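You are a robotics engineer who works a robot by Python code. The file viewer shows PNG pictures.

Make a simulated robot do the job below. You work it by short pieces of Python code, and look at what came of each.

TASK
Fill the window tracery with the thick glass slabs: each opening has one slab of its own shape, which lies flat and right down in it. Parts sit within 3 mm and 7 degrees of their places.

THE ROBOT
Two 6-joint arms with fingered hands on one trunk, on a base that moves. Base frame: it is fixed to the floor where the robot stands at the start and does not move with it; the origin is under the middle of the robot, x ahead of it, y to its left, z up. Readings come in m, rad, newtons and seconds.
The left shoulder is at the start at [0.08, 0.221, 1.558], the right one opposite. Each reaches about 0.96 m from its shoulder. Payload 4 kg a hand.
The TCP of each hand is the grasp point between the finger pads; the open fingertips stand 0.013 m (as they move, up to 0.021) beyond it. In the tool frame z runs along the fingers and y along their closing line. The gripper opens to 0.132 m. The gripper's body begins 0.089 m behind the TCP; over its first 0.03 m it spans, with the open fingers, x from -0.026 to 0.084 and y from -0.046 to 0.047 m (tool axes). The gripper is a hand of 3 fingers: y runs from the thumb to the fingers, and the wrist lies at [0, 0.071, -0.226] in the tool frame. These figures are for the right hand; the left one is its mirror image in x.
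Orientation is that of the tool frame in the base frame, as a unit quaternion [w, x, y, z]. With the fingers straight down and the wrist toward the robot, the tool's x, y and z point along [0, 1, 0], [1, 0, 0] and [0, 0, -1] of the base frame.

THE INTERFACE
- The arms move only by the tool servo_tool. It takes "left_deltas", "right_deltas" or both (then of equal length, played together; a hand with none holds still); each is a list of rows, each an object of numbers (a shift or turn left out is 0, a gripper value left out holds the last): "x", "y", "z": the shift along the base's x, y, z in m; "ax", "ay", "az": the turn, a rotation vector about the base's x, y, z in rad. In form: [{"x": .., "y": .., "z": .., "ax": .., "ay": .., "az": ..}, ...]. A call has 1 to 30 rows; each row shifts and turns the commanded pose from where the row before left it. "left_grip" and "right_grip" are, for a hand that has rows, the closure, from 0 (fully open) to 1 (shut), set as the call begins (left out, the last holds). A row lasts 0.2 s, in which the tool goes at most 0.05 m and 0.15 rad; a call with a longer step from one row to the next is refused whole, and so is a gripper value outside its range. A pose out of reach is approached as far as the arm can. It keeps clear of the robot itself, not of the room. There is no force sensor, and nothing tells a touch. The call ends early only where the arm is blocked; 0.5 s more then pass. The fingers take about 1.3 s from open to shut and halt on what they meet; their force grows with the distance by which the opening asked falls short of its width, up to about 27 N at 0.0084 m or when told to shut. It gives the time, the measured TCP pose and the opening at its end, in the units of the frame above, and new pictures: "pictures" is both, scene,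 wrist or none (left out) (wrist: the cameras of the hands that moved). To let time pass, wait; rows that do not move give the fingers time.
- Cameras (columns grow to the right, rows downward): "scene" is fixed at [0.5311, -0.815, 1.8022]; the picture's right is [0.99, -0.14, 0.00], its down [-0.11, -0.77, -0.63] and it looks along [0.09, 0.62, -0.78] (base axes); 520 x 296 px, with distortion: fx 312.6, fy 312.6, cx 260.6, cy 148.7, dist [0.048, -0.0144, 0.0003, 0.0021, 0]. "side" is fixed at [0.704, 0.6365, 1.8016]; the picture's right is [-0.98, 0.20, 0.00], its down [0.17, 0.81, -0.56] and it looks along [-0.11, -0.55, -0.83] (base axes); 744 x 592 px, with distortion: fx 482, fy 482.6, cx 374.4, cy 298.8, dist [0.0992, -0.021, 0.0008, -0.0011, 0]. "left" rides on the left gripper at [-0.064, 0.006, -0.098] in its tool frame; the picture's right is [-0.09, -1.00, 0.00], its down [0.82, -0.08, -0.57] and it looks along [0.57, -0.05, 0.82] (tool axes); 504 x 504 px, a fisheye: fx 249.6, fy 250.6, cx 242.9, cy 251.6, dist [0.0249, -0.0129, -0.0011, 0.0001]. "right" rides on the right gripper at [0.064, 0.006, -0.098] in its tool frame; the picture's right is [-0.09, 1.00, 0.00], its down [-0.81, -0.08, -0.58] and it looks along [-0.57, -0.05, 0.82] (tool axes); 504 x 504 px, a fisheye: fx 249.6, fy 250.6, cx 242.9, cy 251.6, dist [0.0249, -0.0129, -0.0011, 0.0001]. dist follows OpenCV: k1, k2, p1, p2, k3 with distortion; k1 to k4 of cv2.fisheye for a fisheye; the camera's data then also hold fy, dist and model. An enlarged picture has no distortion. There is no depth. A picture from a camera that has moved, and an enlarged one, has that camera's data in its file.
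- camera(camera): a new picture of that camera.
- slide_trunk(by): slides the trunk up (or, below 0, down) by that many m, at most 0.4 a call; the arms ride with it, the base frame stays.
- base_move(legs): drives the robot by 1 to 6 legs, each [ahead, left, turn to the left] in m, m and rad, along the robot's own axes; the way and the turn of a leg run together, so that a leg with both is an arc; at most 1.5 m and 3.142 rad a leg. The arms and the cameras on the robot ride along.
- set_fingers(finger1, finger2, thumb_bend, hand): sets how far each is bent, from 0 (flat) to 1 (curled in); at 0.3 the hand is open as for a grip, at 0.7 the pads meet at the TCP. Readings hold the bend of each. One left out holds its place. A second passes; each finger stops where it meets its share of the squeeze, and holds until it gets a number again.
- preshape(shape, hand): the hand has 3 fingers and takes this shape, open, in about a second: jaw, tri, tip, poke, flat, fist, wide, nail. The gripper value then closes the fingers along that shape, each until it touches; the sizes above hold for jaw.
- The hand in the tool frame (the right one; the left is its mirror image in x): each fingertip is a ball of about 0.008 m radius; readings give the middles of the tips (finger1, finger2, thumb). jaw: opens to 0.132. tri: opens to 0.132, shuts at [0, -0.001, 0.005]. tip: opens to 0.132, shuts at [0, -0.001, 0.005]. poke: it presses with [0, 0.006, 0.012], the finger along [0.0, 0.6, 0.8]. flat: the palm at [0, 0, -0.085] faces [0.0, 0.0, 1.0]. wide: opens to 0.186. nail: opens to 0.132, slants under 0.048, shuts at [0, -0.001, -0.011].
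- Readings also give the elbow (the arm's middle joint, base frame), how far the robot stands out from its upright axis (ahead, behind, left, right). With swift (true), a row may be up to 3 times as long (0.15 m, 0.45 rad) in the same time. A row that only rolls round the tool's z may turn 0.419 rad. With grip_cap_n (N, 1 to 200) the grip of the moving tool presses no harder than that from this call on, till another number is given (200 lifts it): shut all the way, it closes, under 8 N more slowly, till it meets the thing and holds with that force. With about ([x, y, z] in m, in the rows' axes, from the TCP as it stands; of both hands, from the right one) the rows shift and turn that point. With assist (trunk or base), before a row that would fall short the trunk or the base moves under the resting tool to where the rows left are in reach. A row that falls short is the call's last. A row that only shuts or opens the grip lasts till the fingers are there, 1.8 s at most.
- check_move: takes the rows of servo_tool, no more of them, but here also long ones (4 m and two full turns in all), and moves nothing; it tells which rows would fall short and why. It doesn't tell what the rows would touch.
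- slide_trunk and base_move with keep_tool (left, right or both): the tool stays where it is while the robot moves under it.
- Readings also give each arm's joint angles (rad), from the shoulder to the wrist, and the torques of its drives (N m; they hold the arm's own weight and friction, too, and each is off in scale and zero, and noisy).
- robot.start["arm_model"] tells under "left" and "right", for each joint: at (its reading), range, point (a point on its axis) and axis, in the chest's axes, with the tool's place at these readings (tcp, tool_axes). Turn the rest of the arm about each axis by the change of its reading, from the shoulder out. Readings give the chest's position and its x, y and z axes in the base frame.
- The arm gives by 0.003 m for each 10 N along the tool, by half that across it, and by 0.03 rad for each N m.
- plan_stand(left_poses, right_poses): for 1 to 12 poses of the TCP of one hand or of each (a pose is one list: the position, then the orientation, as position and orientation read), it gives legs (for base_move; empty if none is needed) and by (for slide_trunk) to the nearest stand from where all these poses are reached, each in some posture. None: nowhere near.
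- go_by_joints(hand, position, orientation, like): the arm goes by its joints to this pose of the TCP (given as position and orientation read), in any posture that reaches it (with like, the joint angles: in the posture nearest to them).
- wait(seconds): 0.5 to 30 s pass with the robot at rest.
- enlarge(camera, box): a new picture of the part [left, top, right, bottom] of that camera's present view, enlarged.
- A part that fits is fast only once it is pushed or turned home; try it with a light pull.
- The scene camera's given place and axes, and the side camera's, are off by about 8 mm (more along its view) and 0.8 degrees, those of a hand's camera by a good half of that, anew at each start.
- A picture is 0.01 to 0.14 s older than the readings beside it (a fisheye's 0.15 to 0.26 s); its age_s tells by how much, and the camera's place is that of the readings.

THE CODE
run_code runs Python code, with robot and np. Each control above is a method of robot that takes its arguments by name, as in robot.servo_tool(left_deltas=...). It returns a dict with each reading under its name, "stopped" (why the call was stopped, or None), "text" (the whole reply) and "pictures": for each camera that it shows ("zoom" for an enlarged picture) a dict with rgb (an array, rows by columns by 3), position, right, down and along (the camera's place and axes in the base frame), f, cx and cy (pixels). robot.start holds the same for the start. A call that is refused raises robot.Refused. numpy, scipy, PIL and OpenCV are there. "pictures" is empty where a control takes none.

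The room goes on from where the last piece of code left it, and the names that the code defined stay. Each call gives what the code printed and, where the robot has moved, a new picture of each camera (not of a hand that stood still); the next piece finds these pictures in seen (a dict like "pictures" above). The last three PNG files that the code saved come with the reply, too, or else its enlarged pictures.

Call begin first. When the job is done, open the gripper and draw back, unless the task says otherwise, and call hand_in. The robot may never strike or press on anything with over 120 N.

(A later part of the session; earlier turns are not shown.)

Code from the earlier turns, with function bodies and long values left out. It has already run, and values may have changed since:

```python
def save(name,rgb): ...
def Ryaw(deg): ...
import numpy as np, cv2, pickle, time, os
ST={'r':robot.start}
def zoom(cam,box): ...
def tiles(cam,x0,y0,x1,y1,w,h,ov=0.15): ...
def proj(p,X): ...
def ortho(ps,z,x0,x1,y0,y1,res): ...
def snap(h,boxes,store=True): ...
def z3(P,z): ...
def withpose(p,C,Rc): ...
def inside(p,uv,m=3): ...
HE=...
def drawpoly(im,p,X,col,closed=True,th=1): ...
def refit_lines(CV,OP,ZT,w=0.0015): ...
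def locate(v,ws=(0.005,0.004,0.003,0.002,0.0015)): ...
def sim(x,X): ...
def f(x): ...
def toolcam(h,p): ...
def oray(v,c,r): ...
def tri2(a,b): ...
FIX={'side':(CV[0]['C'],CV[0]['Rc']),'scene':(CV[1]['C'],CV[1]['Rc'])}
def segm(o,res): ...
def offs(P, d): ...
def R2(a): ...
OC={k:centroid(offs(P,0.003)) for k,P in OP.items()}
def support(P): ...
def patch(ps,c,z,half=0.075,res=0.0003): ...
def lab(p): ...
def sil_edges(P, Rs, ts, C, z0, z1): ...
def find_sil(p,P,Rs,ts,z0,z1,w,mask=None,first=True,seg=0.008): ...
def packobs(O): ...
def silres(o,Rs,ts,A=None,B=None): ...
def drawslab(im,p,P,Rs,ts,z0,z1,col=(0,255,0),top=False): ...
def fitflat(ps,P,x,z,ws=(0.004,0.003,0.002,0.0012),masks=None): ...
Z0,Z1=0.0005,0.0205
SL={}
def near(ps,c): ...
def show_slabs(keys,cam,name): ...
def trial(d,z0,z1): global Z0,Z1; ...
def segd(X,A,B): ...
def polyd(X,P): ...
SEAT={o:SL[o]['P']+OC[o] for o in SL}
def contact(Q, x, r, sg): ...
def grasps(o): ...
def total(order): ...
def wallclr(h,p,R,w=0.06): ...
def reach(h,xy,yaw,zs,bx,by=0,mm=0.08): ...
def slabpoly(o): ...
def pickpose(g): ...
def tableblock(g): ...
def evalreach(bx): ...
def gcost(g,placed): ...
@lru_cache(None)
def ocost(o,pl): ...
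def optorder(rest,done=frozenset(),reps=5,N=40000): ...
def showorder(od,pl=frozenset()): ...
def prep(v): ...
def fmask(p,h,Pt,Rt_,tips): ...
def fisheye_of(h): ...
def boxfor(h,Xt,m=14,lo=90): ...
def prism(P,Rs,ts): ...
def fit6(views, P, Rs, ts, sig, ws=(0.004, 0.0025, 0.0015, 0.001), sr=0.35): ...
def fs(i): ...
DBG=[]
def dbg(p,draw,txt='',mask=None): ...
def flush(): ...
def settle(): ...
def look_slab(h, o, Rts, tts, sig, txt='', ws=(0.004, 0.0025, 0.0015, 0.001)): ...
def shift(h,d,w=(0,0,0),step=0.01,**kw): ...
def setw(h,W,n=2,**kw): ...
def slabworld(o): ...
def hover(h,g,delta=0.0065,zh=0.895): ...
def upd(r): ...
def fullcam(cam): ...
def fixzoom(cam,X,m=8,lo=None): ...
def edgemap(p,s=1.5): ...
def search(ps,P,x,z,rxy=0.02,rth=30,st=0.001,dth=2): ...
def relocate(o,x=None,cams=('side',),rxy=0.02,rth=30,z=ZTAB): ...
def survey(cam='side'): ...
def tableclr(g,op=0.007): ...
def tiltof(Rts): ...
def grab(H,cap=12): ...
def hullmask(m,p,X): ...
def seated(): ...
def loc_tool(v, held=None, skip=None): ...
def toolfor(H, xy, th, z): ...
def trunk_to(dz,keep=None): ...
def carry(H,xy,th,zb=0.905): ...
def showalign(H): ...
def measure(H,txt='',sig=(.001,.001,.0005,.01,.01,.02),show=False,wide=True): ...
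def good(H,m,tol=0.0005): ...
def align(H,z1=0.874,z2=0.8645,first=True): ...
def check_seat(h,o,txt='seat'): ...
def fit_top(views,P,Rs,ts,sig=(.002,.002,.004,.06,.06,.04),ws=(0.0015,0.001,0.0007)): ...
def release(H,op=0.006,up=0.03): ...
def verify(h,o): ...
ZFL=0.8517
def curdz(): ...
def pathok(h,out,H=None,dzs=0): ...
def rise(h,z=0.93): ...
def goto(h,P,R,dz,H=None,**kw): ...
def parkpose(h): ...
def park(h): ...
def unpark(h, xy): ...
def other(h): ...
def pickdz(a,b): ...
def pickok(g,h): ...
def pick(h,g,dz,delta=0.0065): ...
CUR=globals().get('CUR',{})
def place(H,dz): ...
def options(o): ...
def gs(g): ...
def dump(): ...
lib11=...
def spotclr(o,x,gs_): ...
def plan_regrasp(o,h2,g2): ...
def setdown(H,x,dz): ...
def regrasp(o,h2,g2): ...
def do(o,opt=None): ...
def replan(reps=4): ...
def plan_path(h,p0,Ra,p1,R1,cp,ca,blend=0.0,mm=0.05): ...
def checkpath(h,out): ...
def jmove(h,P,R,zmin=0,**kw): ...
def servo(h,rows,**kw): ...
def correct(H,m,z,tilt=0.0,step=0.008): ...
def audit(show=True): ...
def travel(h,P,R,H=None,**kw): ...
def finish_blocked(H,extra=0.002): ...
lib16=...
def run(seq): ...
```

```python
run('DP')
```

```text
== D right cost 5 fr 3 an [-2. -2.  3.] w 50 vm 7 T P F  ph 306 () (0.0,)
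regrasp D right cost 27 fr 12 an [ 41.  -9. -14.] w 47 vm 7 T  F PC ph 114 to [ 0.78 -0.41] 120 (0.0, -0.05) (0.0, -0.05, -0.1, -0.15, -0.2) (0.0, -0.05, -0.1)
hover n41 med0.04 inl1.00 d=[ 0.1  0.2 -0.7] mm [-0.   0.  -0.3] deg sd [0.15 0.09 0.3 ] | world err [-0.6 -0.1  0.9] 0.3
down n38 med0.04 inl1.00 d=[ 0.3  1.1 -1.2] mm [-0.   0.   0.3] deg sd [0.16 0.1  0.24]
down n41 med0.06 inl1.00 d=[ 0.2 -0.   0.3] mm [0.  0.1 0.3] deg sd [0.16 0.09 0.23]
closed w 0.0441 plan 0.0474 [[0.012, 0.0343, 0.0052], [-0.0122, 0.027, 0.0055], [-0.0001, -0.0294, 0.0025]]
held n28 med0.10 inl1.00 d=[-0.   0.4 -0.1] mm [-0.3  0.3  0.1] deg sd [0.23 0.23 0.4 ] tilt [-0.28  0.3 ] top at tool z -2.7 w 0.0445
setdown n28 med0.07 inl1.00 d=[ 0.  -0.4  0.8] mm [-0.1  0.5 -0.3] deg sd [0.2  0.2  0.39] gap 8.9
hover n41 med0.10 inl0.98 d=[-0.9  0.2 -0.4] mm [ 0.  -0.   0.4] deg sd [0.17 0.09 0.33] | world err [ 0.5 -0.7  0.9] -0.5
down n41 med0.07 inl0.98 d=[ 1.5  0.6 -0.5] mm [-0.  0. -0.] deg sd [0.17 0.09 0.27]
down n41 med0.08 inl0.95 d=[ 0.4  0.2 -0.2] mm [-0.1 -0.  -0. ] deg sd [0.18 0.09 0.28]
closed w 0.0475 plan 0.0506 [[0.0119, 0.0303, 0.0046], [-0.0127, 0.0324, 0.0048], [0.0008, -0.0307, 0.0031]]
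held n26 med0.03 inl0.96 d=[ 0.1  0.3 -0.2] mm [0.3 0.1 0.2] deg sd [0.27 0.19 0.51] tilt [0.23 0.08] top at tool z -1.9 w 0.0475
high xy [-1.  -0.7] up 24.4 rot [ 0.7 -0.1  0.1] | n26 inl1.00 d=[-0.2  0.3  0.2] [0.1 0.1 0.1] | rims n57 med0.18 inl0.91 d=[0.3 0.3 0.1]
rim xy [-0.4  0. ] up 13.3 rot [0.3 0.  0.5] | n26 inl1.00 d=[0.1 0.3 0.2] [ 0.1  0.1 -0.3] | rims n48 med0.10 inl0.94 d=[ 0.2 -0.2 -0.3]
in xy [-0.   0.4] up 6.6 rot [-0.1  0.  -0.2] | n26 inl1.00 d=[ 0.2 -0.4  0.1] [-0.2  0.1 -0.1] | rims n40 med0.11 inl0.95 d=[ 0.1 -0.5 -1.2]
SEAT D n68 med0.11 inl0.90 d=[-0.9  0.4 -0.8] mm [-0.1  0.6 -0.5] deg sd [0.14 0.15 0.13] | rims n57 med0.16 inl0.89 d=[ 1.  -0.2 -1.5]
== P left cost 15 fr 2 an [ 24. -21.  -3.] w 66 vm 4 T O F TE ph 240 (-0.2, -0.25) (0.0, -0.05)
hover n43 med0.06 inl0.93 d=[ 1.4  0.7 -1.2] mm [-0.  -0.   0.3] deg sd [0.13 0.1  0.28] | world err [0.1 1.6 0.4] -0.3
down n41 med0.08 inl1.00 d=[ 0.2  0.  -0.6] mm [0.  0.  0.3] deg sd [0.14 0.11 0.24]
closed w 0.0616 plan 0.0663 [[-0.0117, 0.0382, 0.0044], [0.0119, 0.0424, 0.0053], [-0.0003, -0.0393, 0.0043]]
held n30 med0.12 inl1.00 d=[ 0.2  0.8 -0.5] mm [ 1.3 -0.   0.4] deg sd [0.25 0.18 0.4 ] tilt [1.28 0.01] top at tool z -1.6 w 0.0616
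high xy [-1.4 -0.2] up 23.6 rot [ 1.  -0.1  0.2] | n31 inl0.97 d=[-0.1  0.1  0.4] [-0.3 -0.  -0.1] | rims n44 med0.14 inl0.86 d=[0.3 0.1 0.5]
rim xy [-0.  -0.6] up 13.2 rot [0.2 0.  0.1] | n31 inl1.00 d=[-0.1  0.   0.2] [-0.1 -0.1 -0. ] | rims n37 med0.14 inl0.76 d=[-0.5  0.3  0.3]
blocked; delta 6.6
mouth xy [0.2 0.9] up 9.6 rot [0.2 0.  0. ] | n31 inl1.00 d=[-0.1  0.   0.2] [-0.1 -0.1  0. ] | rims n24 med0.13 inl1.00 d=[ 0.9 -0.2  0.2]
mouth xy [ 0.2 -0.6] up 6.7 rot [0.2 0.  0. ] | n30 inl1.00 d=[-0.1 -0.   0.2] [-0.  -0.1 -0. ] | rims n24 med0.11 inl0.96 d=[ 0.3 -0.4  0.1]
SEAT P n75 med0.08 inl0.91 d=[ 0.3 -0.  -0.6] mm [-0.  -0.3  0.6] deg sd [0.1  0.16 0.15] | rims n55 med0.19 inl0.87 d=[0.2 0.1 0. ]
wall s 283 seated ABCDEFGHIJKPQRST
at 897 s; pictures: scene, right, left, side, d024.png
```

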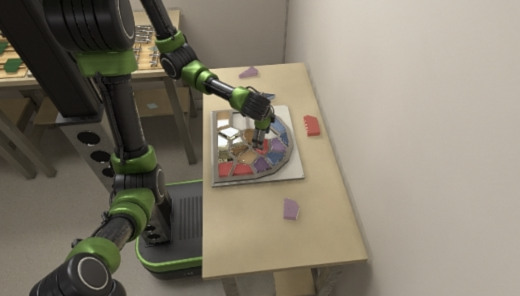

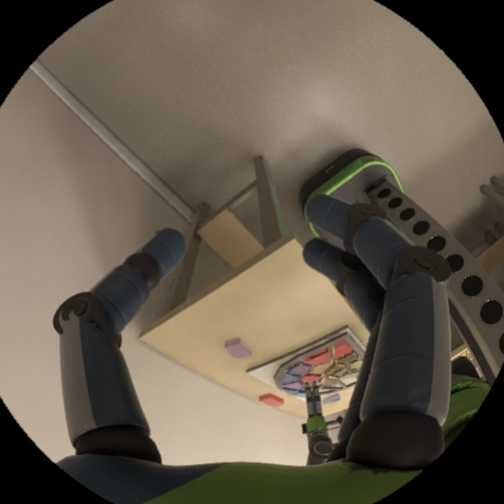

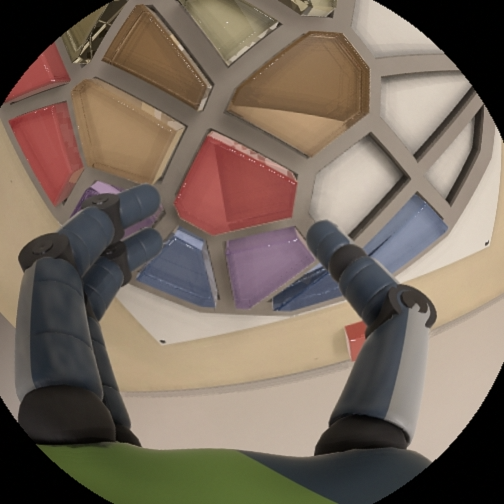

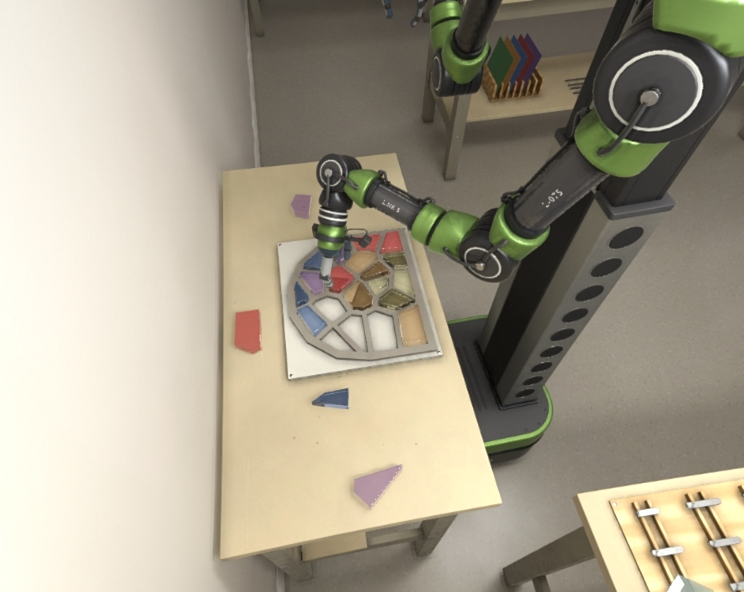

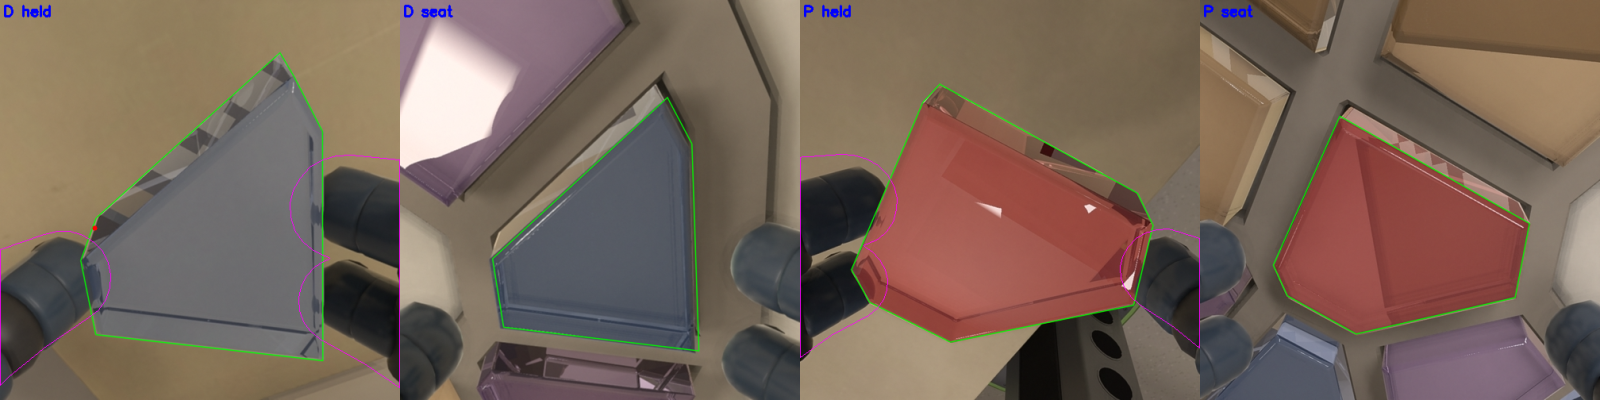

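```python
run('L')
```

```text
== L left cost 2 fr 1 an [ 2.  2. -0.] w 53 vm 22 T M F K ph 177 () (0.0, -0.05, -0.1, -0.15, -0.2)
regrasp L left cost 30 fr 16 an [-13. -13.  18.] w 94 vm 7 T J F  ph 75 to [0.78 0.36] 105 (-0.1, -0.15, -0.2) (0.0, -0.05, -0.1, -0.15, -0.2) (0.0, -0.05, -0.1, -0.15)
hover n60 med0.14 inl0.92 d=[ 0.6  0.1 -0.8] mm [-0.   0.   0.3] deg sd [0.1  0.11 0.24] | world err [ 0.  -0.1  0.2] -0.3
down n56 med0.13 inl0.91 d=[-1.4 -0.3 -0.5] mm [-0.  -0.   0.2] deg sd [0.12 0.16 0.18]
down n57 med0.15 inl0.86 d=[0.2 0.7 0.1] mm [-0.1 -0.1  0.2] deg sd [0.12 0.16 0.19]
closed w 0.089 plan 0.0941 [[-0.0122, 0.0561, 0.005], [0.0121, 0.05, 0.005], [0.0001, -0.0529, 0.0042]]
held n44 med0.05 inl0.98 d=[ 0.3 -0.4  0.5] mm [ 0.1 -0.1 -0.3] deg sd [0.16 0.28 0.35] tilt [ 0.04 -0.2 ] top at tool z -2.4 w 0.089
setdown n43 med0.06 inl1.00 d=[-0.4 -0.2  0.6] mm [-0.2  0.4 -0. ] deg sd [0.15 0.27 0.34] gap 10.3
hover n59 med0.19 inl0.86 d=[-1.4 -1.6  0.4] mm [ 0.  -0.1 -0.2] deg sd [0.19 0.08 0.31] | world err [-1.1  1.2 -0.4] 0.2
down n54 med0.13 inl0.93 d=[-2.4  0.4 -0.9] mm [ 0.1 -0.1  0.4] deg sd [0.2  0.07 0.2 ]
down n60 med0.07 inl0.97 d=[-1.6  0.1 -0.3] mm [ 0.  -0.   0.3] deg sd [0.11 0.07 0.18]
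closed w 0.0491 plan 0.0535 [[-0.0124, 0.0318, 0.0051], [0.0123, 0.0327, 0.0054], [0.0001, -0.0328, 0.0038]]
held n43 med0.04 inl0.95 d=[1.7 0.2 0.2] mm [ 0.9 -0.9 -0.3] deg sd [0.13 0.1  0.23] tilt [ 0.93 -0.89] top at tool z -0.6 w 0.0491
high xy [ 1.4 -0.2] up 22.4 rot [ 1.1 -0.9  0. ] | n42 inl0.95 d=[ 0.1 -0.1 -0. ] [ 0.1 -0.1 -0.3] | rims n59 med0.32 inl0.93 d=[-0.4 -0.1 -0.5]
rim xy [0.2 0.3] up 13.4 rot [-0.  -0.2 -0.5] | n42 inl0.95 d=[0.1 0.2 0. ] [0.2 0.1 0.2] | rims n58 med0.29 inl0.95 d=[-0.3 -0.2 -0.2]
rim xy [ 0.5 -0.1] up 13.4 rot [-0.1 -0.2  0.2] | n42 inl0.90 d=[ 0.1  0.  -0.1] [0.2 0.2 0. ] | rims n56 med0.37 inl0.95 d=[-0.   0.5 -0. ]
rim xy [ 0.4 -0.1] up 13.5 rot [-0.1 -0.2  0.2] | n42 inl0.93 d=[ 0.1  0.  -0.1] [0.2 0.2 0. ] | rims n56 med0.35 inl0.93 d=[0.1 0.5 0. ]
blocked; delta 5.6
mouth xy [-0.3  0.1] up 7.2 rot [ 0.1  0.  -0.5] | n41 inl0.98 d=[0.1 0.2 0.1] [0.  0.1 0.2] | rims n52 med0.27 inl0.96 d=[-0.1  0.4 -0.9]
SEAT L n120 med0.12 inl0.92 d=[ 0.2  0.1 -0.5] mm [0.9 0.  0.1] deg sd [0.06 0.22 0.12] | rims n73 med0.24 inl0.89 d=[-0.3  0.3 -1. ]
wall s 141 seated ABCDEFGHIJKLPQRST
at 963 s; pictures: scene, right, left, side, d025.png
```

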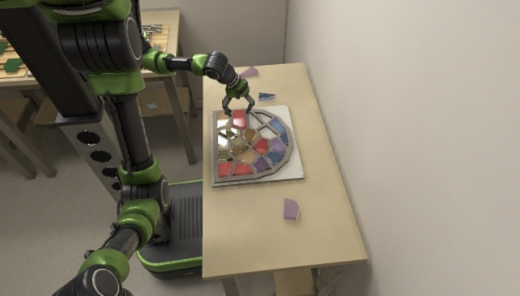

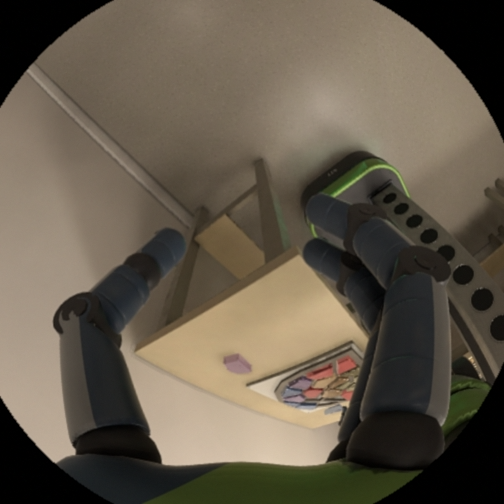

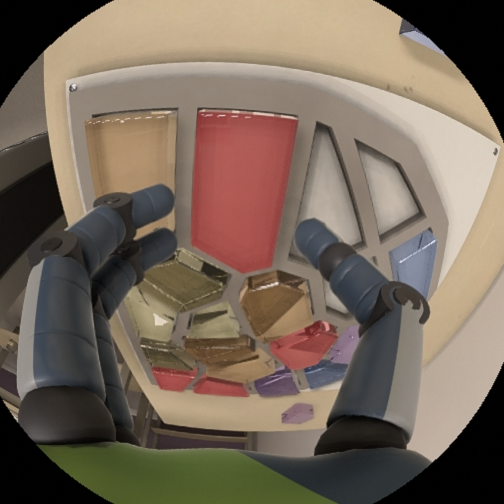

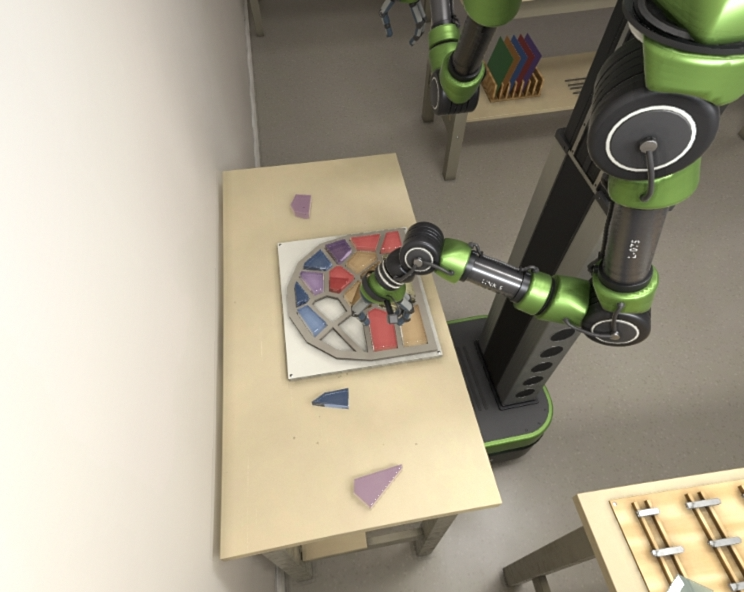

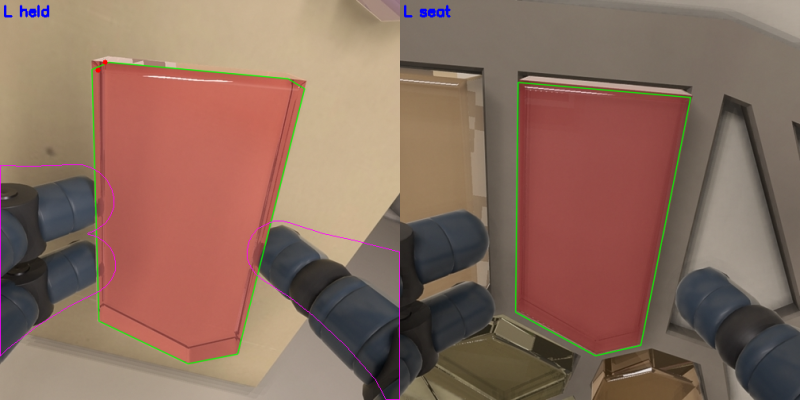

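```python
run('O')
```

```text
== O right cost 12 fr 1 an [ 17. -17.   2.] w 68 vm 5 T M F CB ph 303 (0.0, -0.05, -0.1) (0.0, -0.05, -0.1)
hover n47 med0.05 inl1.00 d=[ 1.5  1.4 -0.6] mm [ 0.  -0.   0.1] deg sd [0.14 0.09 0.23] | world err [-1.   0.8  1.4] -0.1
down n47 med0.05 inl1.00 d=[-0.6  0.2  0.5] mm [-0.1 -0.   0.5] deg sd [0.14 0.1  0.18]
closed w 0.0634 plan 0.0684 [[0.0127, 0.0407, 0.0059], [-0.0113, 0.0385, 0.0046], [0.0001, -0.0403, 0.0041]]
held n32 med0.03 inl0.94 d=[-0.   0.5  0.6] mm [0.7 0.3 0.4] deg sd [0.23 0.32 0.52] tilt [0.66 0.27] top at tool z 0.6 w 0.0634
high xy [-0.6  2.2] up 22.4 rot [ 0.9 -0.4 -0.2] | n32 inl1.00 d=[-0.4  0.   1. ] [0.  0.6 0. ] | rims n60 med0.22 inl0.92 d=[-0.3  0.3 -0.4]
rim xy [-0.   0.7] up 12.5 rot [ 0.4 -0.4  0.3] | n32 inl1.00 d=[-0.5 -0.2  1.2] [-0.1  0.8 -0. ] | rims n53 med0.19 inl0.98 d=[0.2 0.7 0.6]
rim xy [ 0.5 -0.8] up 14.6 rot [-0.2  1.  -0.1] | n27 inl0.96 d=[-0.1  0.1  0.2] [ 0.2  0.1 -0.1] | rims n51 med0.21 inl0.92 d=[ 0.8 -0.5  0.3]
rim xy [ 0.3 -0.6] up 12.1 rot [-0.1 -0.3 -0.2] | n32 inl1.00 d=[-0.5 -0.2  1.2] [-0.1  0.8 -0. ] | rims n52 med0.20 inl0.98 d=[0.1 0.6 0.5]
blocked; delta 4.4
mouth xy [0.2 0.4] up 5.5 rot [0.1 0.1 0.4] | n31 inl1.00 d=[0.2 0.1 0.8] [-0.   0.4 -0.2] | rims n35 med0.15 inl1.00 d=[ 0.2  1.3 -0.2]
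SEAT O n73 med0.16 inl0.86 d=[ 0.   0.3 -0.3] mm [0.2 1.  0. ] deg sd [0.17 0.19 0.14] | rims n53 med0.29 inl0.75 d=[ 0.8  1.  -0.3]
wall s 120 seated ABCDEFGHIJKLOPQRST
at 1007 s; pictures: scene, right, left, side, d026.png
```

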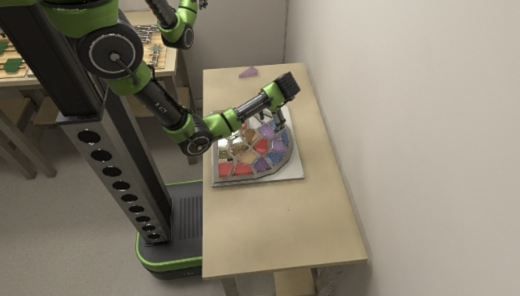

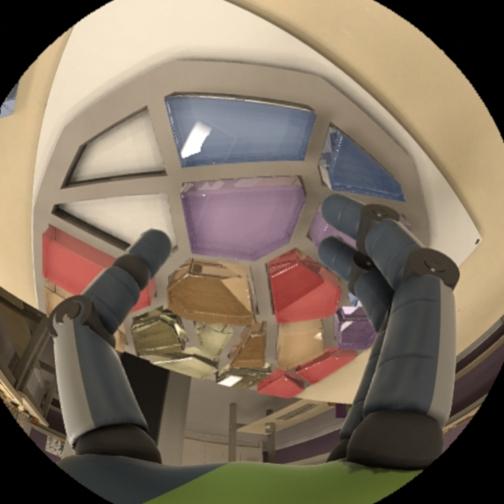

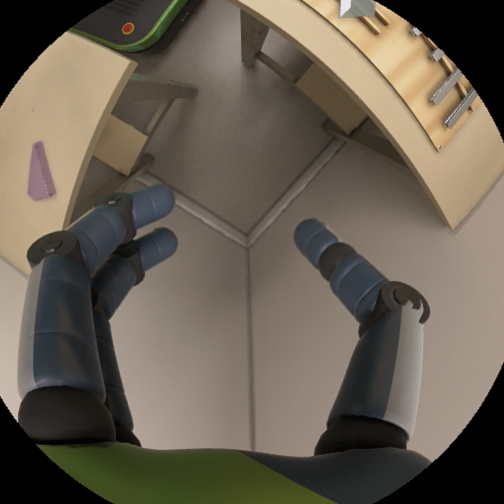

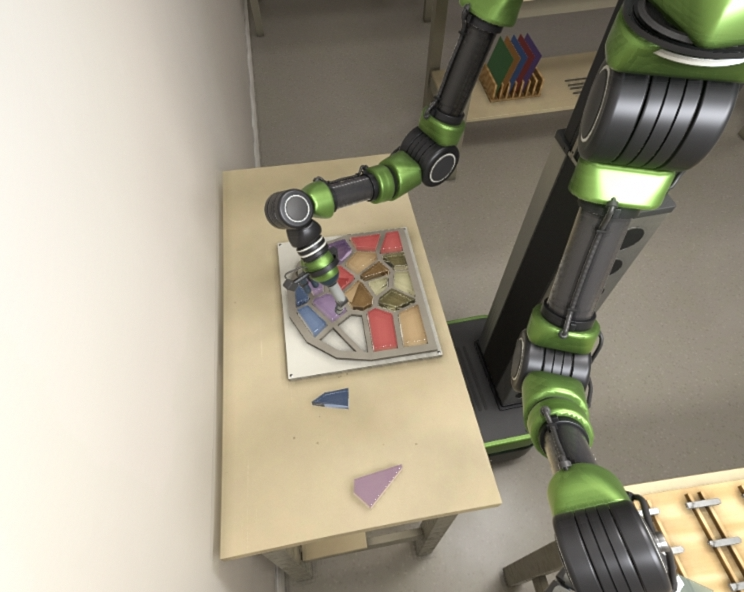

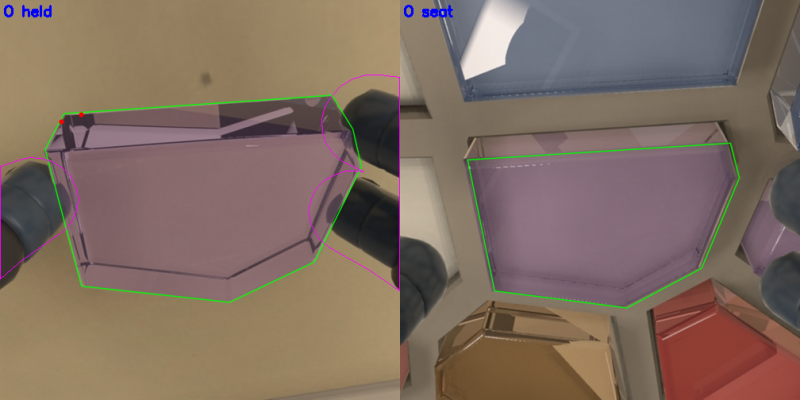

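```python
exec(lib11[lib11.index('def do('):].replace('0.0055 if','0.0063 if'))
print([(round(c),h,gs(g),round(g['u']*1000),a) for c,h,g,a in options('M')[:3]])
run('M')
```

```text
[(44, 'left', 'cost 18 fr 1 an [ 36. -38.   3.] w 47 vm 6 T N F LQ ph 213', -15, (0.0, -0.05)), (45, 'left', 'cost 19 fr 1 an [ 33. -41.   0.] w 47 vm 8 T N F LQ ph 210', -18, (0.0, -0.05)), (47, 'left', 'cost 22 fr 5 an [ 39. -35.   6.] w 48 vm 6 T N F LQ ph 216', -13, (0.0,))]
== M left cost 18 fr 1 an [ 36. -38.   3.] w 47 vm 6 T N F LQ ph 213 (0.0, -0.05) (0.0, -0.05, -0.1, -0.15, -0.2)
hover n54 med0.06 inl0.98 d=[-1.9  1.3 -0.2] mm [-0.  -0.  -0.1] deg sd [0.14 0.08 0.28] | world err [-0.3 -1.9  0.1] 0.1
down n51 med0.08 inl0.98 d=[ 0.9 -0.9 -0.8] mm [-0.   0.  -0.4] deg sd [0.16 0.09 0.23]
closed w 0.0442 plan 0.048 [[-0.0112, 0.0279, 0.0051], [0.0118, 0.0309, 0.0046], [-0.0003, -0.0308, 0.0038]]
held n36 med0.08 inl0.83 d=[1.  0.8 0.1] mm [ 1.7  0.4 -0.6] deg sd [0.59 0.17 0.37] tilt [1.64 0.45] top at tool z -2.0 w 0.0438
high xy [-1.  -0.4] up 26.0 rot [ 0.3 -1.6 -0. ] | n38 inl1.00 d=[0.3 0.4 0.3] [0.1 0.1 0.2] | rims n66 med0.10 inl1.00 d=[-0.1 -0.2 -0.2]
rim xy [-0.6  1. ] up 13.2 rot [ 0.2 -0.2 -0.4] | n39 inl0.97 d=[-0.3  0.  -0.2] [-0.2 -0.   0.4] | rims n59 med0.09 inl1.00 d=[-0.8  0.8 -0.2]
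rim xy [-0.4  0.3] up 13.5 rot [ 0.1 -0.2 -0.3] | n39 inl0.95 d=[-0.3 -0.  -0.2] [-0.3  0.   0.3] | rims n61 med0.08 inl1.00 d=[-0.4  0.3  0.1]
rim xy [0.6 0.4] up 13.7 rot [ 0.  -0.1  0.3] | n39 inl0.97 d=[-0.3 -0.  -0.2] [-0.2  0.   0.3] | rims n61 med0.11 inl0.98 d=[ 0.  -0.1 -0.6]
blocked; delta 7.0
mouth xy [-0.6  0.1] up 9.8 rot [ 0.  -0.   0.2] | n38 inl0.97 d=[-0.3 -0.  -0.3] [-0.3  0.   0.3] | rims n57 med0.10 inl1.00 d=[-0.6 -0.4 -0.5]
SEAT M n85 med0.13 inl0.94 d=[ 0.1  0.1 -0.1] mm [-0.4  0.8 -0.4] deg sd [0.09 0.22 0.17] | rims n58 med0.09 inl1.00 d=[-0.6  1.  -0.8]
wall s 103 seated ABCDEFGHIJKLMOPQRST
at 1041 s; pictures: scene, right, left, side, d027.png
```

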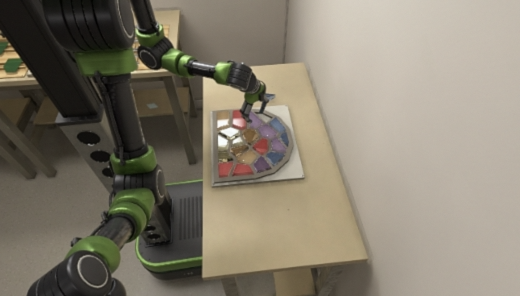

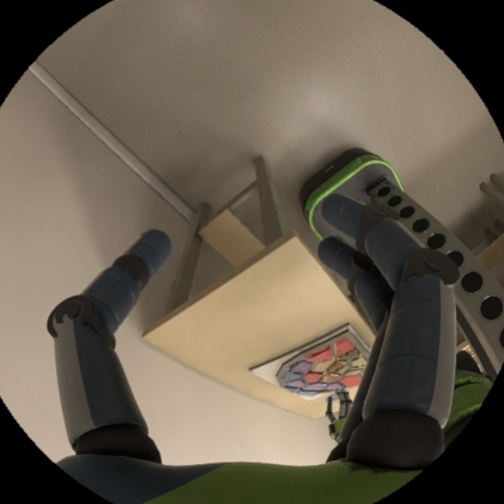

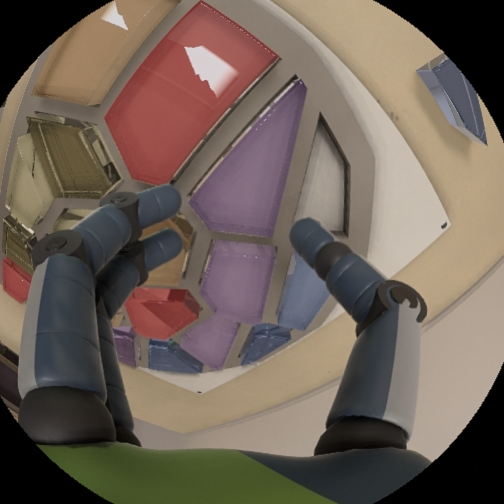

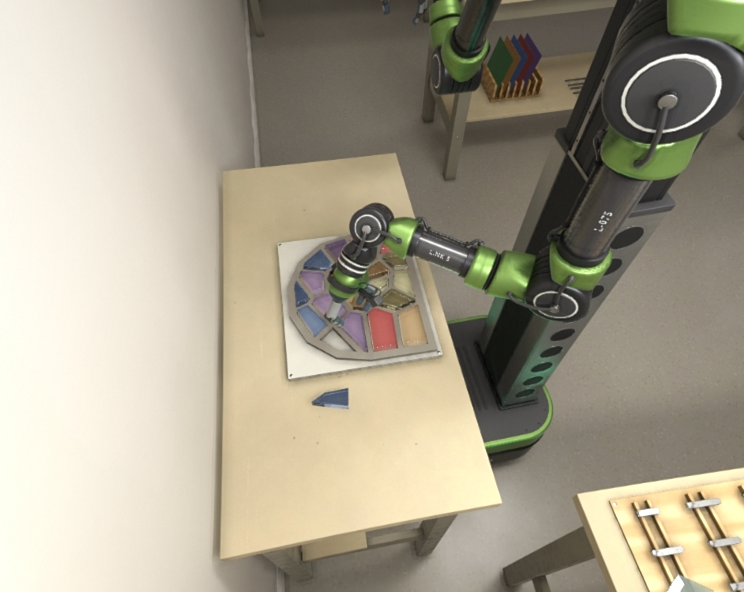

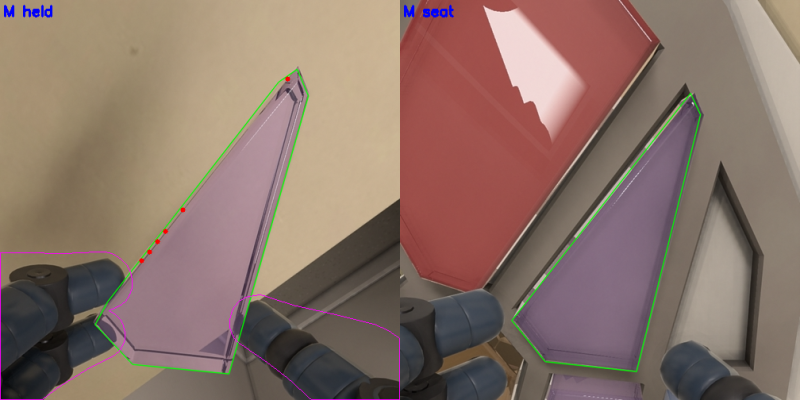

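```python
run('N')
```

```text
== N left cost 13 fr 9 an [  6.   6. -12.] w 30 vm 16 T  F M ph 216 (0.0,) (0.0, -0.05, -0.1, -0.15, -0.2, -0.25)
hover n43 med0.10 inl1.00 d=[ 0.2 -1.1  0.4] mm [ 0. -0. -0.] deg sd [0.21 0.08 0.36] | world err [-0.4 -0.6 -0.1] 0.0
down n43 med0.08 inl1.00 d=[-0.4 -0.3 -0.6] mm [-0.  0.  0.] deg sd [0.22 0.08 0.31]
closed w 0.0291 plan 0.0304 [[-0.012, 0.0192, 0.0053], [0.0114, 0.022, 0.005], [-0.0007, -0.0223, 0.0027]]
held n28 med0.06 inl1.00 d=[-0.1 -0.3 -1.2] mm [ 0.7  0.9 -0.4] deg sd [0.24 0.12 0.49] tilt [0.73 0.95] top at tool z -3.1 w 0.029
high xy [-0.1  0.2] up 24.3 rot [-0.4 -0.7 -0.2] | n28 inl0.96 d=[-0.1 -0.2  0.2] [-0.1 -0.1  0.2] | rims n24 med0.16 inl1.00 d=[0.3 0.3 0.7]
rim xy [0.1 0.9] up 13.7 rot [-0.3 -0.2 -0.2] | n28 inl1.00 d=[-0.1 -0.2 -0.1] [-0.1 -0.   0.2] | rims n27 med0.13 inl0.96 d=[-0.7 -0.3 -0.5]
rim xy [0.3 1.4] up 12.9 rot [ 0.3 -0.2 -0.1] | n28 inl1.00 d=[-0.1 -0.2 -0.1] [-0.2  0.   0.2] | rims n24 med0.10 inl0.96 d=[-0.2  0.1 -0.6]
rim xy [ 0.1 -0.3] up 13.1 rot [-0.2 -0.2 -0.2] | n28 inl1.00 d=[-0.  -0.3 -0.2] [-0.   0.   0.2] | rims n25 med0.13 inl0.96 d=[0.1 0.3 0.1]
blocked; delta 8.1
mouth xy [-0.9  0.2] up 10.2 rot [-0.1 -0.1 -0.1] | n28 inl1.00 d=[-0.1 -0.3 -0.1] [-0.1 -0.   0.2] | rims n31 med0.16 inl0.97 d=[-0.  -0.7 -0.1]
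mouth xy [-0.9  0.2] up 10.2 rot [-0.1 -0.1 -0.1] | n28 inl1.00 d=[-0.1 -0.3 -0.1] [-0.1 -0.   0.2] | rims n31 med0.16 inl0.97 d=[-0.  -0.7 -0.1]
mouth xy [ 0.1 -0.4] up 9.6 rot [-0.1 -0.1  0.4] | n28 inl1.00 d=[-0.1 -0.3 -0.1] [-0.1 -0.   0.2] | rims n22 med0.17 inl0.95 d=[ 0.3 -0.3 -0.1]
SEAT N n70 med0.07 inl0.90 d=[ 0.   0.1 -0.8] mm [ 0.1 -0.5 -0.4] deg sd [0.11 0.16 0.17] | rims n48 med0.12 inl1.00 d=[ 0.   0.8 -0.5]
wall s 125 seated ABCDEFGHIJKLMNOPQRST
at 1081 s; pictures: scene, right, left, side, d028.png
```

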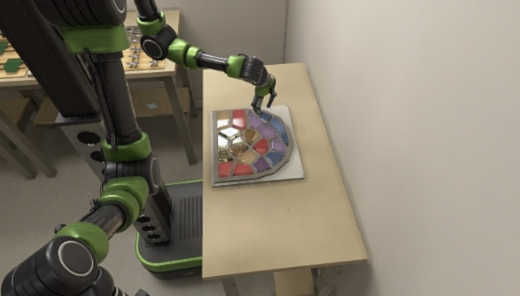

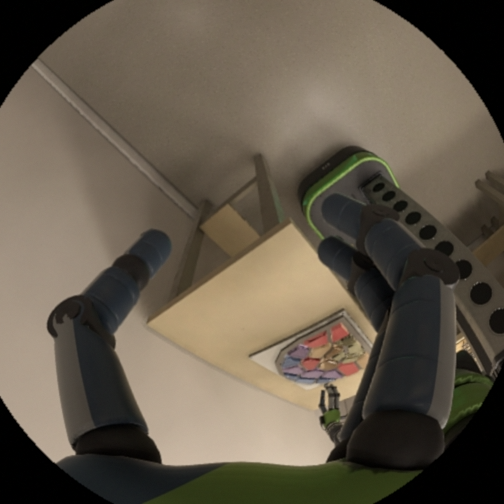

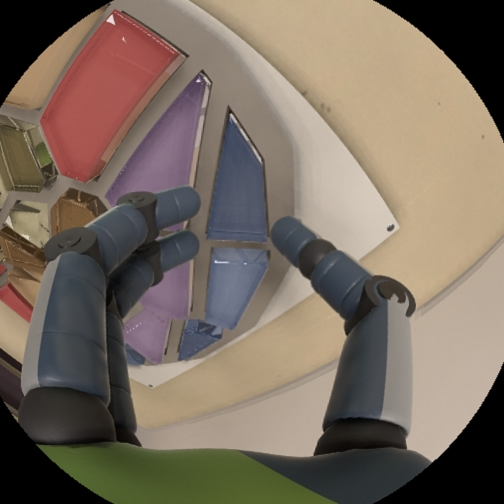

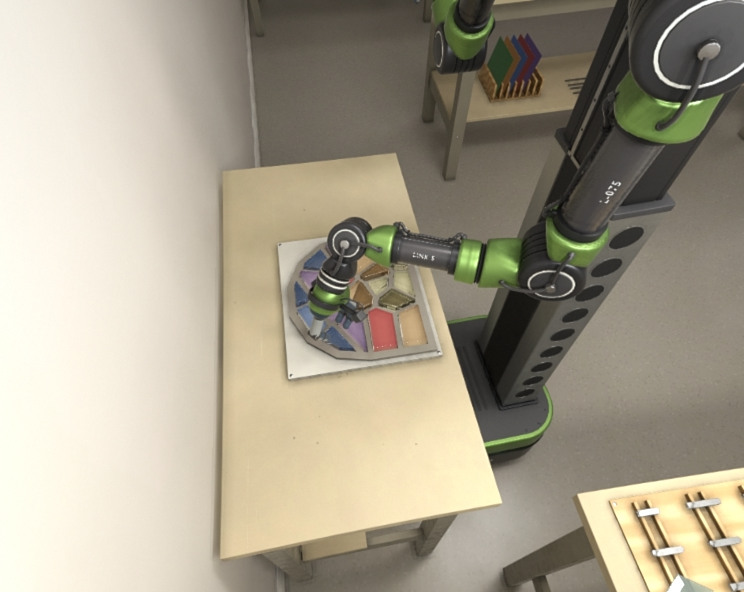

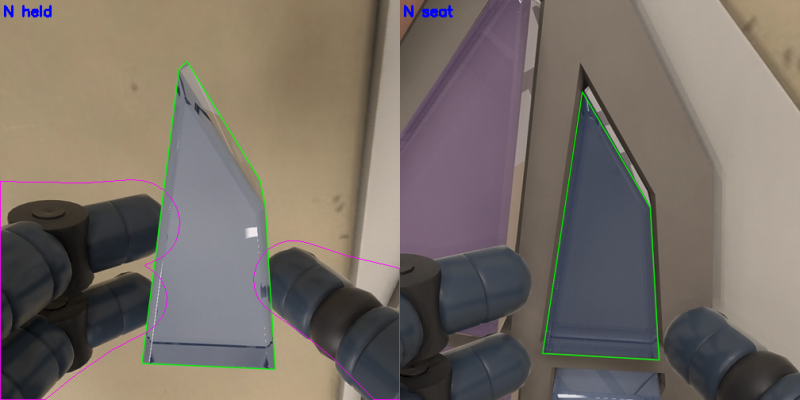

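```python
h='left';rise(h);setw(h,0.132);FV=[]
for P_,y in (([0.62,0.08,0.97],-150),([0.58,-0.10,0.96],-125),([0.66,-0.06,0.96],-185),([0.56,-0.10,0.96],80),([0.58,0.06,0.96],105),([0.66,-0.03,0.97],100)):
    try: travel(h,P_,Ryaw(y))
    except RuntimeError as e: print('skip',P_,str(e)[:80]);continue
    settle();v=prep(snap(h,[[142,50,342,250],[132,140,352,360]],False));Pv,Rv,s,q=loc_tool(v);print(s)
    for p0 in v['ps']:
        p=withpose(p0,Pv+Rv@HE[h][0],Rv@HE[h][1]);FV.append((p,fmask(p,h,Pv,Rv,ST['r'][h+'_fingertips'])))
park('left');settle()
A={'side':tiles('side',280,222,445,372,112,89),'scene':tiles('scene',208,104,298,186,80,45)};A={c:[withpose(p,*FIX[c]) for p in ps] for c,ps in A.items()}
allv=FV+[(p,None) for c in A for p in A[c]];RES={}
for o in sorted(SL):
    P=SL[o]['P'];X=prism(P,*slabworld(o));vs=[(p,m) for p,m in allv if (((X-p['position'])@p['along'])>0.03).all() and inside(p,proj(p,X),-60).all()]
    R,t,i=fit_top(vs,P,np.eye(3),np.r_[OC[o],ZFL-0.0004],sig=(.002,.002,.004,.03,.03,.04));RES[o]=(R,t);print(o,len(vs),fs(i)[:-22])
ims=[]
for c in A:
    im=ortho(A[c],ZFL+Z1-0.0004,0.45,0.79,-0.21,0.18,0.0005)
    for o in SL: cv2.polylines(im,[(np.c_[(0.18-SEAT[o][:,1]),(0.79-SEAT[o][:,0])]/0.0005*16).round().astype(np.int32)],True,(0,255,0),1,cv2.LINE_AA,4)
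    ims.append(im)
save('final.png',np.hstack(ims))
```

```text
rims n81 med0.08 inl1.00 d=[-0.4 -0.3  0.3]
rims n67 med0.17 inl0.97 d=[ 0.4 -0.  -0.3]
rims n61 med0.18 inl0.97 d=[ 0.1  0.2 -0.1]
rims n90 med0.11 inl0.99 d=[-0.6  0.5  0.2]
rims n71 med0.06 inl1.00 d=[0.3 0.3 0.2]
rims n107 med0.10 inl1.00 d=[-0.3 -0.   0.7]
A 4 n89 med0.10 inl0.92 d=[-0.1 -0.9 -0.4] mm [-0.2  0.3 -0.3] d
B 7 n129 med0.15 inl0.92 d=[ 0.4 -0.5 -0.4] mm [-0.2 -1.2  0.3] d
C 10 n185 med0.13 inl0.86 d=[-0.2 -0.  -0.1] mm [-1.8  0.9 -0.9] d
D 9 n167 med0.13 inl0.84 d=[-1.   0.5 -0.2] mm [-1.  -0.6 -0.4] d
E 11 n177 med0.16 inl0.85 d=[-0.8 -1.2 -0.3] mm [-0.5 -0.2  0. ] d
F 10 n227 med0.09 inl0.94 d=[-0.8  1.2 -0.2] mm [-1.2 -0.1  0.2] d
G 6 n108 med0.16 inl0.81 d=[-0.7 -1.2 -0.2] mm [-0.3  0.7 -0.2] d
H 7 n136 med0.17 inl0.71 d=[-0.2 -0.4 -0.4] mm [-0.3  3.4  0.4] d
I 9 n143 med0.21 inl0.78 d=[ 0.1 -0.  -0.1] mm [-0.7  3.8  0. ] d
J 7 n163 med0.12 inl0.94 d=[-1.   0.5 -0.1] mm [-0.4  0.4  0.4] d
K 5 n92 med0.10 inl0.90 d=[-0.4 -0.   0.3] mm [ 0.1  0.6 -0. ] d
L 6 n227 med0.16 inl0.78 d=[-0.3  0.8  0.1] mm [-0.1  0.2 -0.8] d
M 6 n192 med0.13 inl0.90 d=[-0.4  0.1 -0.1] mm [ 0.1  0.4 -0.8] d
N 5 n113 med0.09 inl0.88 d=[-0.   0.1 -0.3] mm [ 0.   0.3 -0.8] d
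O 5 n137 med0.17 inl0.89 d=[-0.2  0.7 -0.3] mm [ 0.1 -0.   0.1] d
P 14 n304 med0.16 inl0.94 d=[ 0.2  0.  -0.2] mm [-0.5 -0.8  0.5] d
Q 13 n290 med0.12 inl0.87 d=[-0.5  0.2  0.2] mm [-0.2  0.6 -0. ] d
R 15 n172 med0.20 inl0.73 d=[0.4 0.2 0.4] mm [-8.  -2.8  0.2] d
S 12 n213 med0.18 inl0.84 d=[ 1.1 -0.3 -0.4] mm [-1.4 -0.3 -0.1] d
T 10 n231 med0.13 inl0.81 d=[-1.  -0.6  0.6] mm [ 0.8  0.1 -1.7] d
at 1112 s; pictures: scene, left, side, final.png
```

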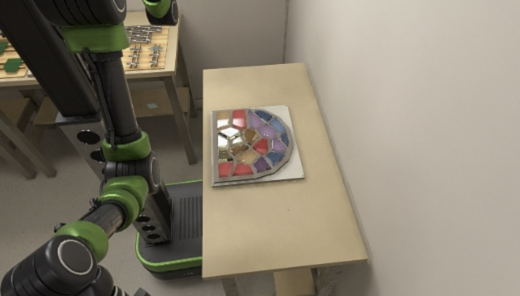

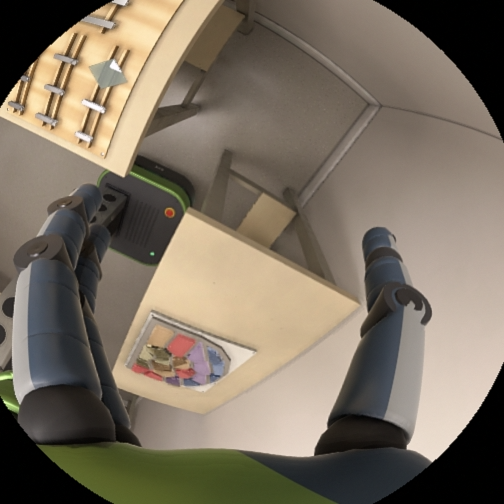

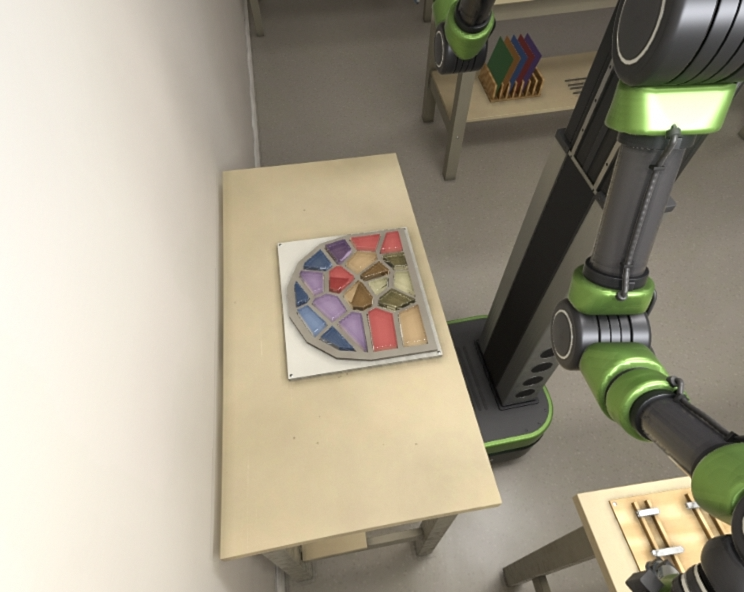

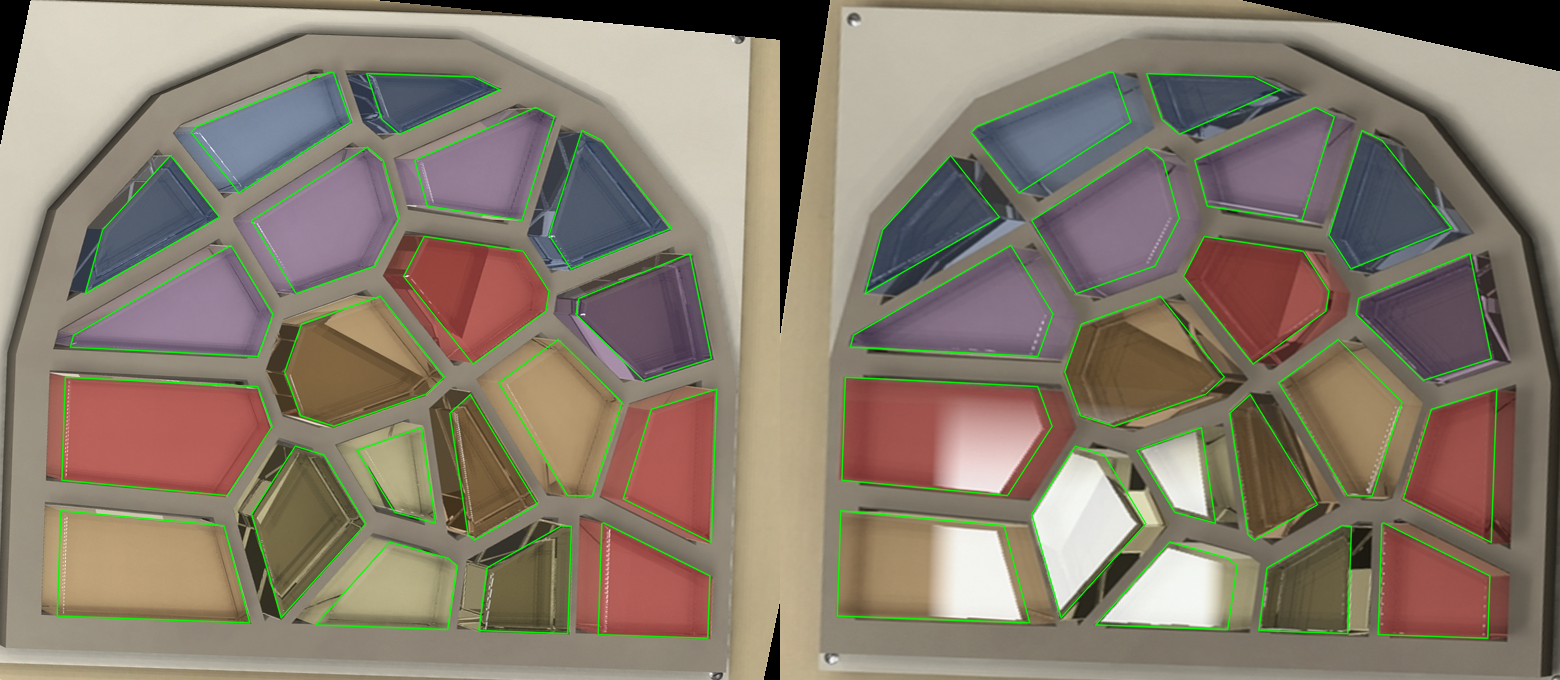

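```python
for o in 'RHI':
    P=SL[o]['P'];X=prism(P,*slabworld(o));vs=[(p,m) for p,m in allv if (((X-p['position'])@p['along'])>0.03).all() and inside(p,proj(p,X),-60).all()]
    R,t,i=fit_top(vs,P,np.eye(3),np.r_[OC[o],ZFL-0.0005],sig=(.002,.002,.001,.0005,.0005,.04),ws=(0.001,0.0008,0.0006));print(o,'flat',fs(i))
    R2_,t2,i2=fit_top(vs,P,R,t,sig=(.002,.002,.004,.06,.06,.04),ws=(0.0006,0.0005));print(o,'then free',fs(i2))
    if o=='I': continue
    full=[(p,m) for p,m in vs if m is not None and inside(p,proj(p,X),2).all()]
    full=sorted(full,key=lambda a:-np.ptp(proj(a[0],X),axis=0).prod())[:2]+[(fixzoom(c,X),None) for c in ('side','scene')]
    for p,m in full:
        uv=proj(p,X);c=(uv.min(0)+uv.max(0))/2;s=np.ptp(uv,axis=0).max()*0.65;k=400/(2*s)
        im=cv2.warpAffine(p['rgb'],np.array([[k,0,200-k*c[0]],[0,k,200-k*c[1]]]),(400,400),flags=cv2.INTER_CUBIC)
        for u in (proj(p,z3(P,Z1)@R.T+t)-c)*k+200: cv2.circle(im,tuple(u.round().astype(int)),3,(0,255,0),-1)
        DBG.append(im)
flush()
```

```text
R flat n153 med0.20 inl0.82 d=[ 0.9 -0.9  0.4] mm [-0.   0.  -1.1] deg sd [0.07 0.07 0.11]
R then free n165 med0.20 inl0.82 d=[0.1 0.3 0. ] mm [-2.1 -0.1  0. ] deg sd [0.09 0.18 0.1 ]
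H flat n139 med0.20 inl0.78 d=[-1.1 -0.4  0.1] mm [-0.  -0.   0.3] deg sd [0.08 0.08 0.11]
H then free n116 med0.12 inl0.80 d=[-0.1  0.2 -0. ] mm [-1.3  0.   0. ] deg sd [0.1  0.11 0.11]
I flat n136 med0.17 inl0.76 d=[-0.1  0.1  0.8] mm [-0.   0.  -0.3] deg sd [0.07 0.08 0.12]
I then free n145 med0.22 inl0.81 d=[ 0.1 -0.1 -0.9] mm [-1.   3.7  0.5] deg sd [0.11 0.12 0.13]
at 1112 s; pictures: d029.png
```

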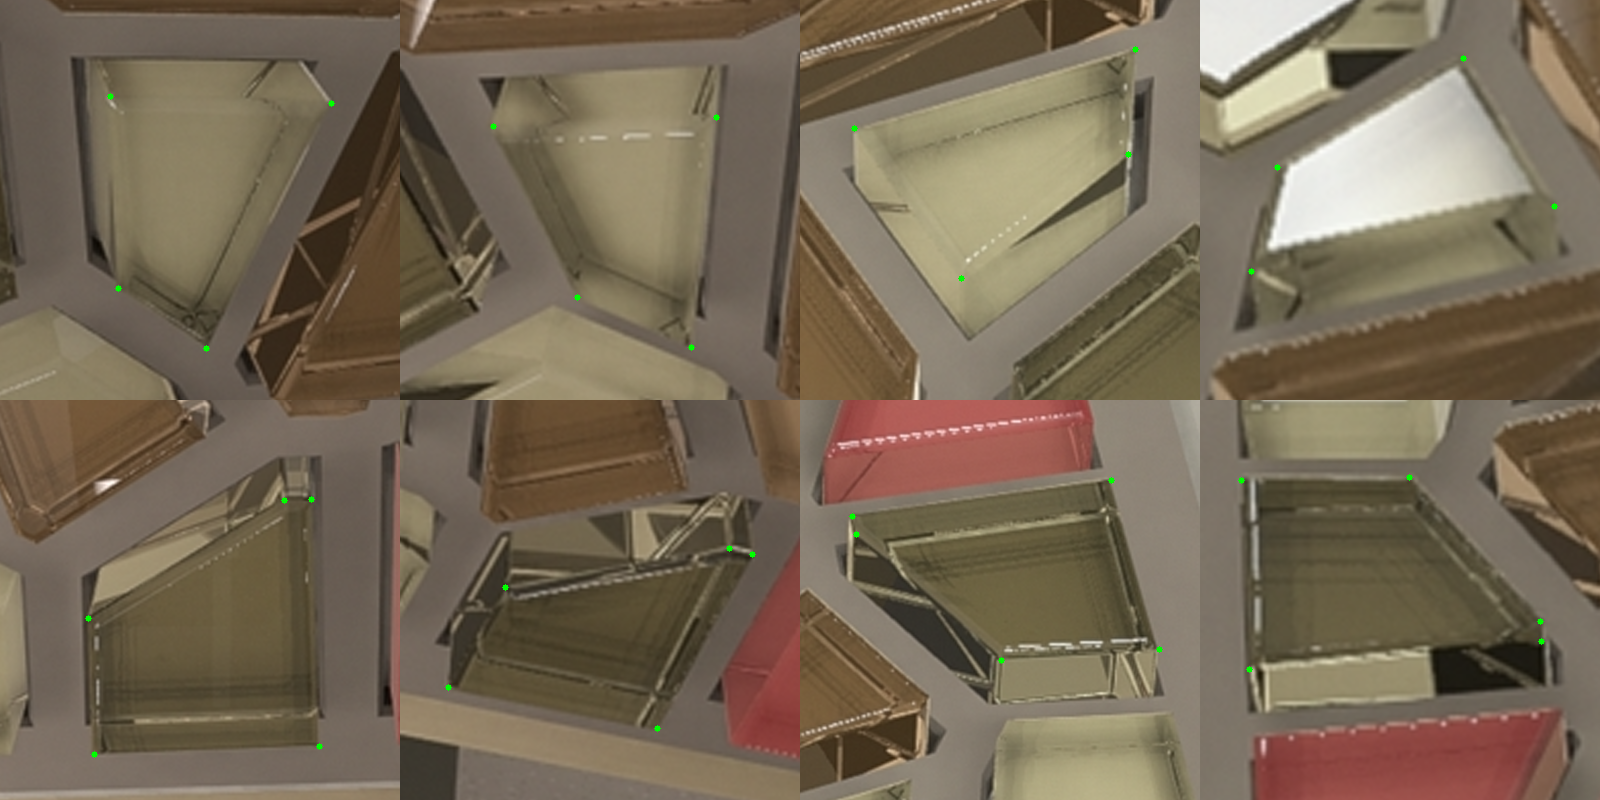

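```python
setw('right',0.132);r=upd(robot.wait(seconds=2))
print(r['left_position'],r['left_width'],r['right_position'],r['right_width'])
z=zoom('side',[265,218,455,388])
```

```text
[0.4503, 0.6755, 1.1742] 0.1318 [0.3491, -0.6988, 1.1812] 0.1317
at 1115 s; pictures: scene, right, side, 1522_zoom.png
```

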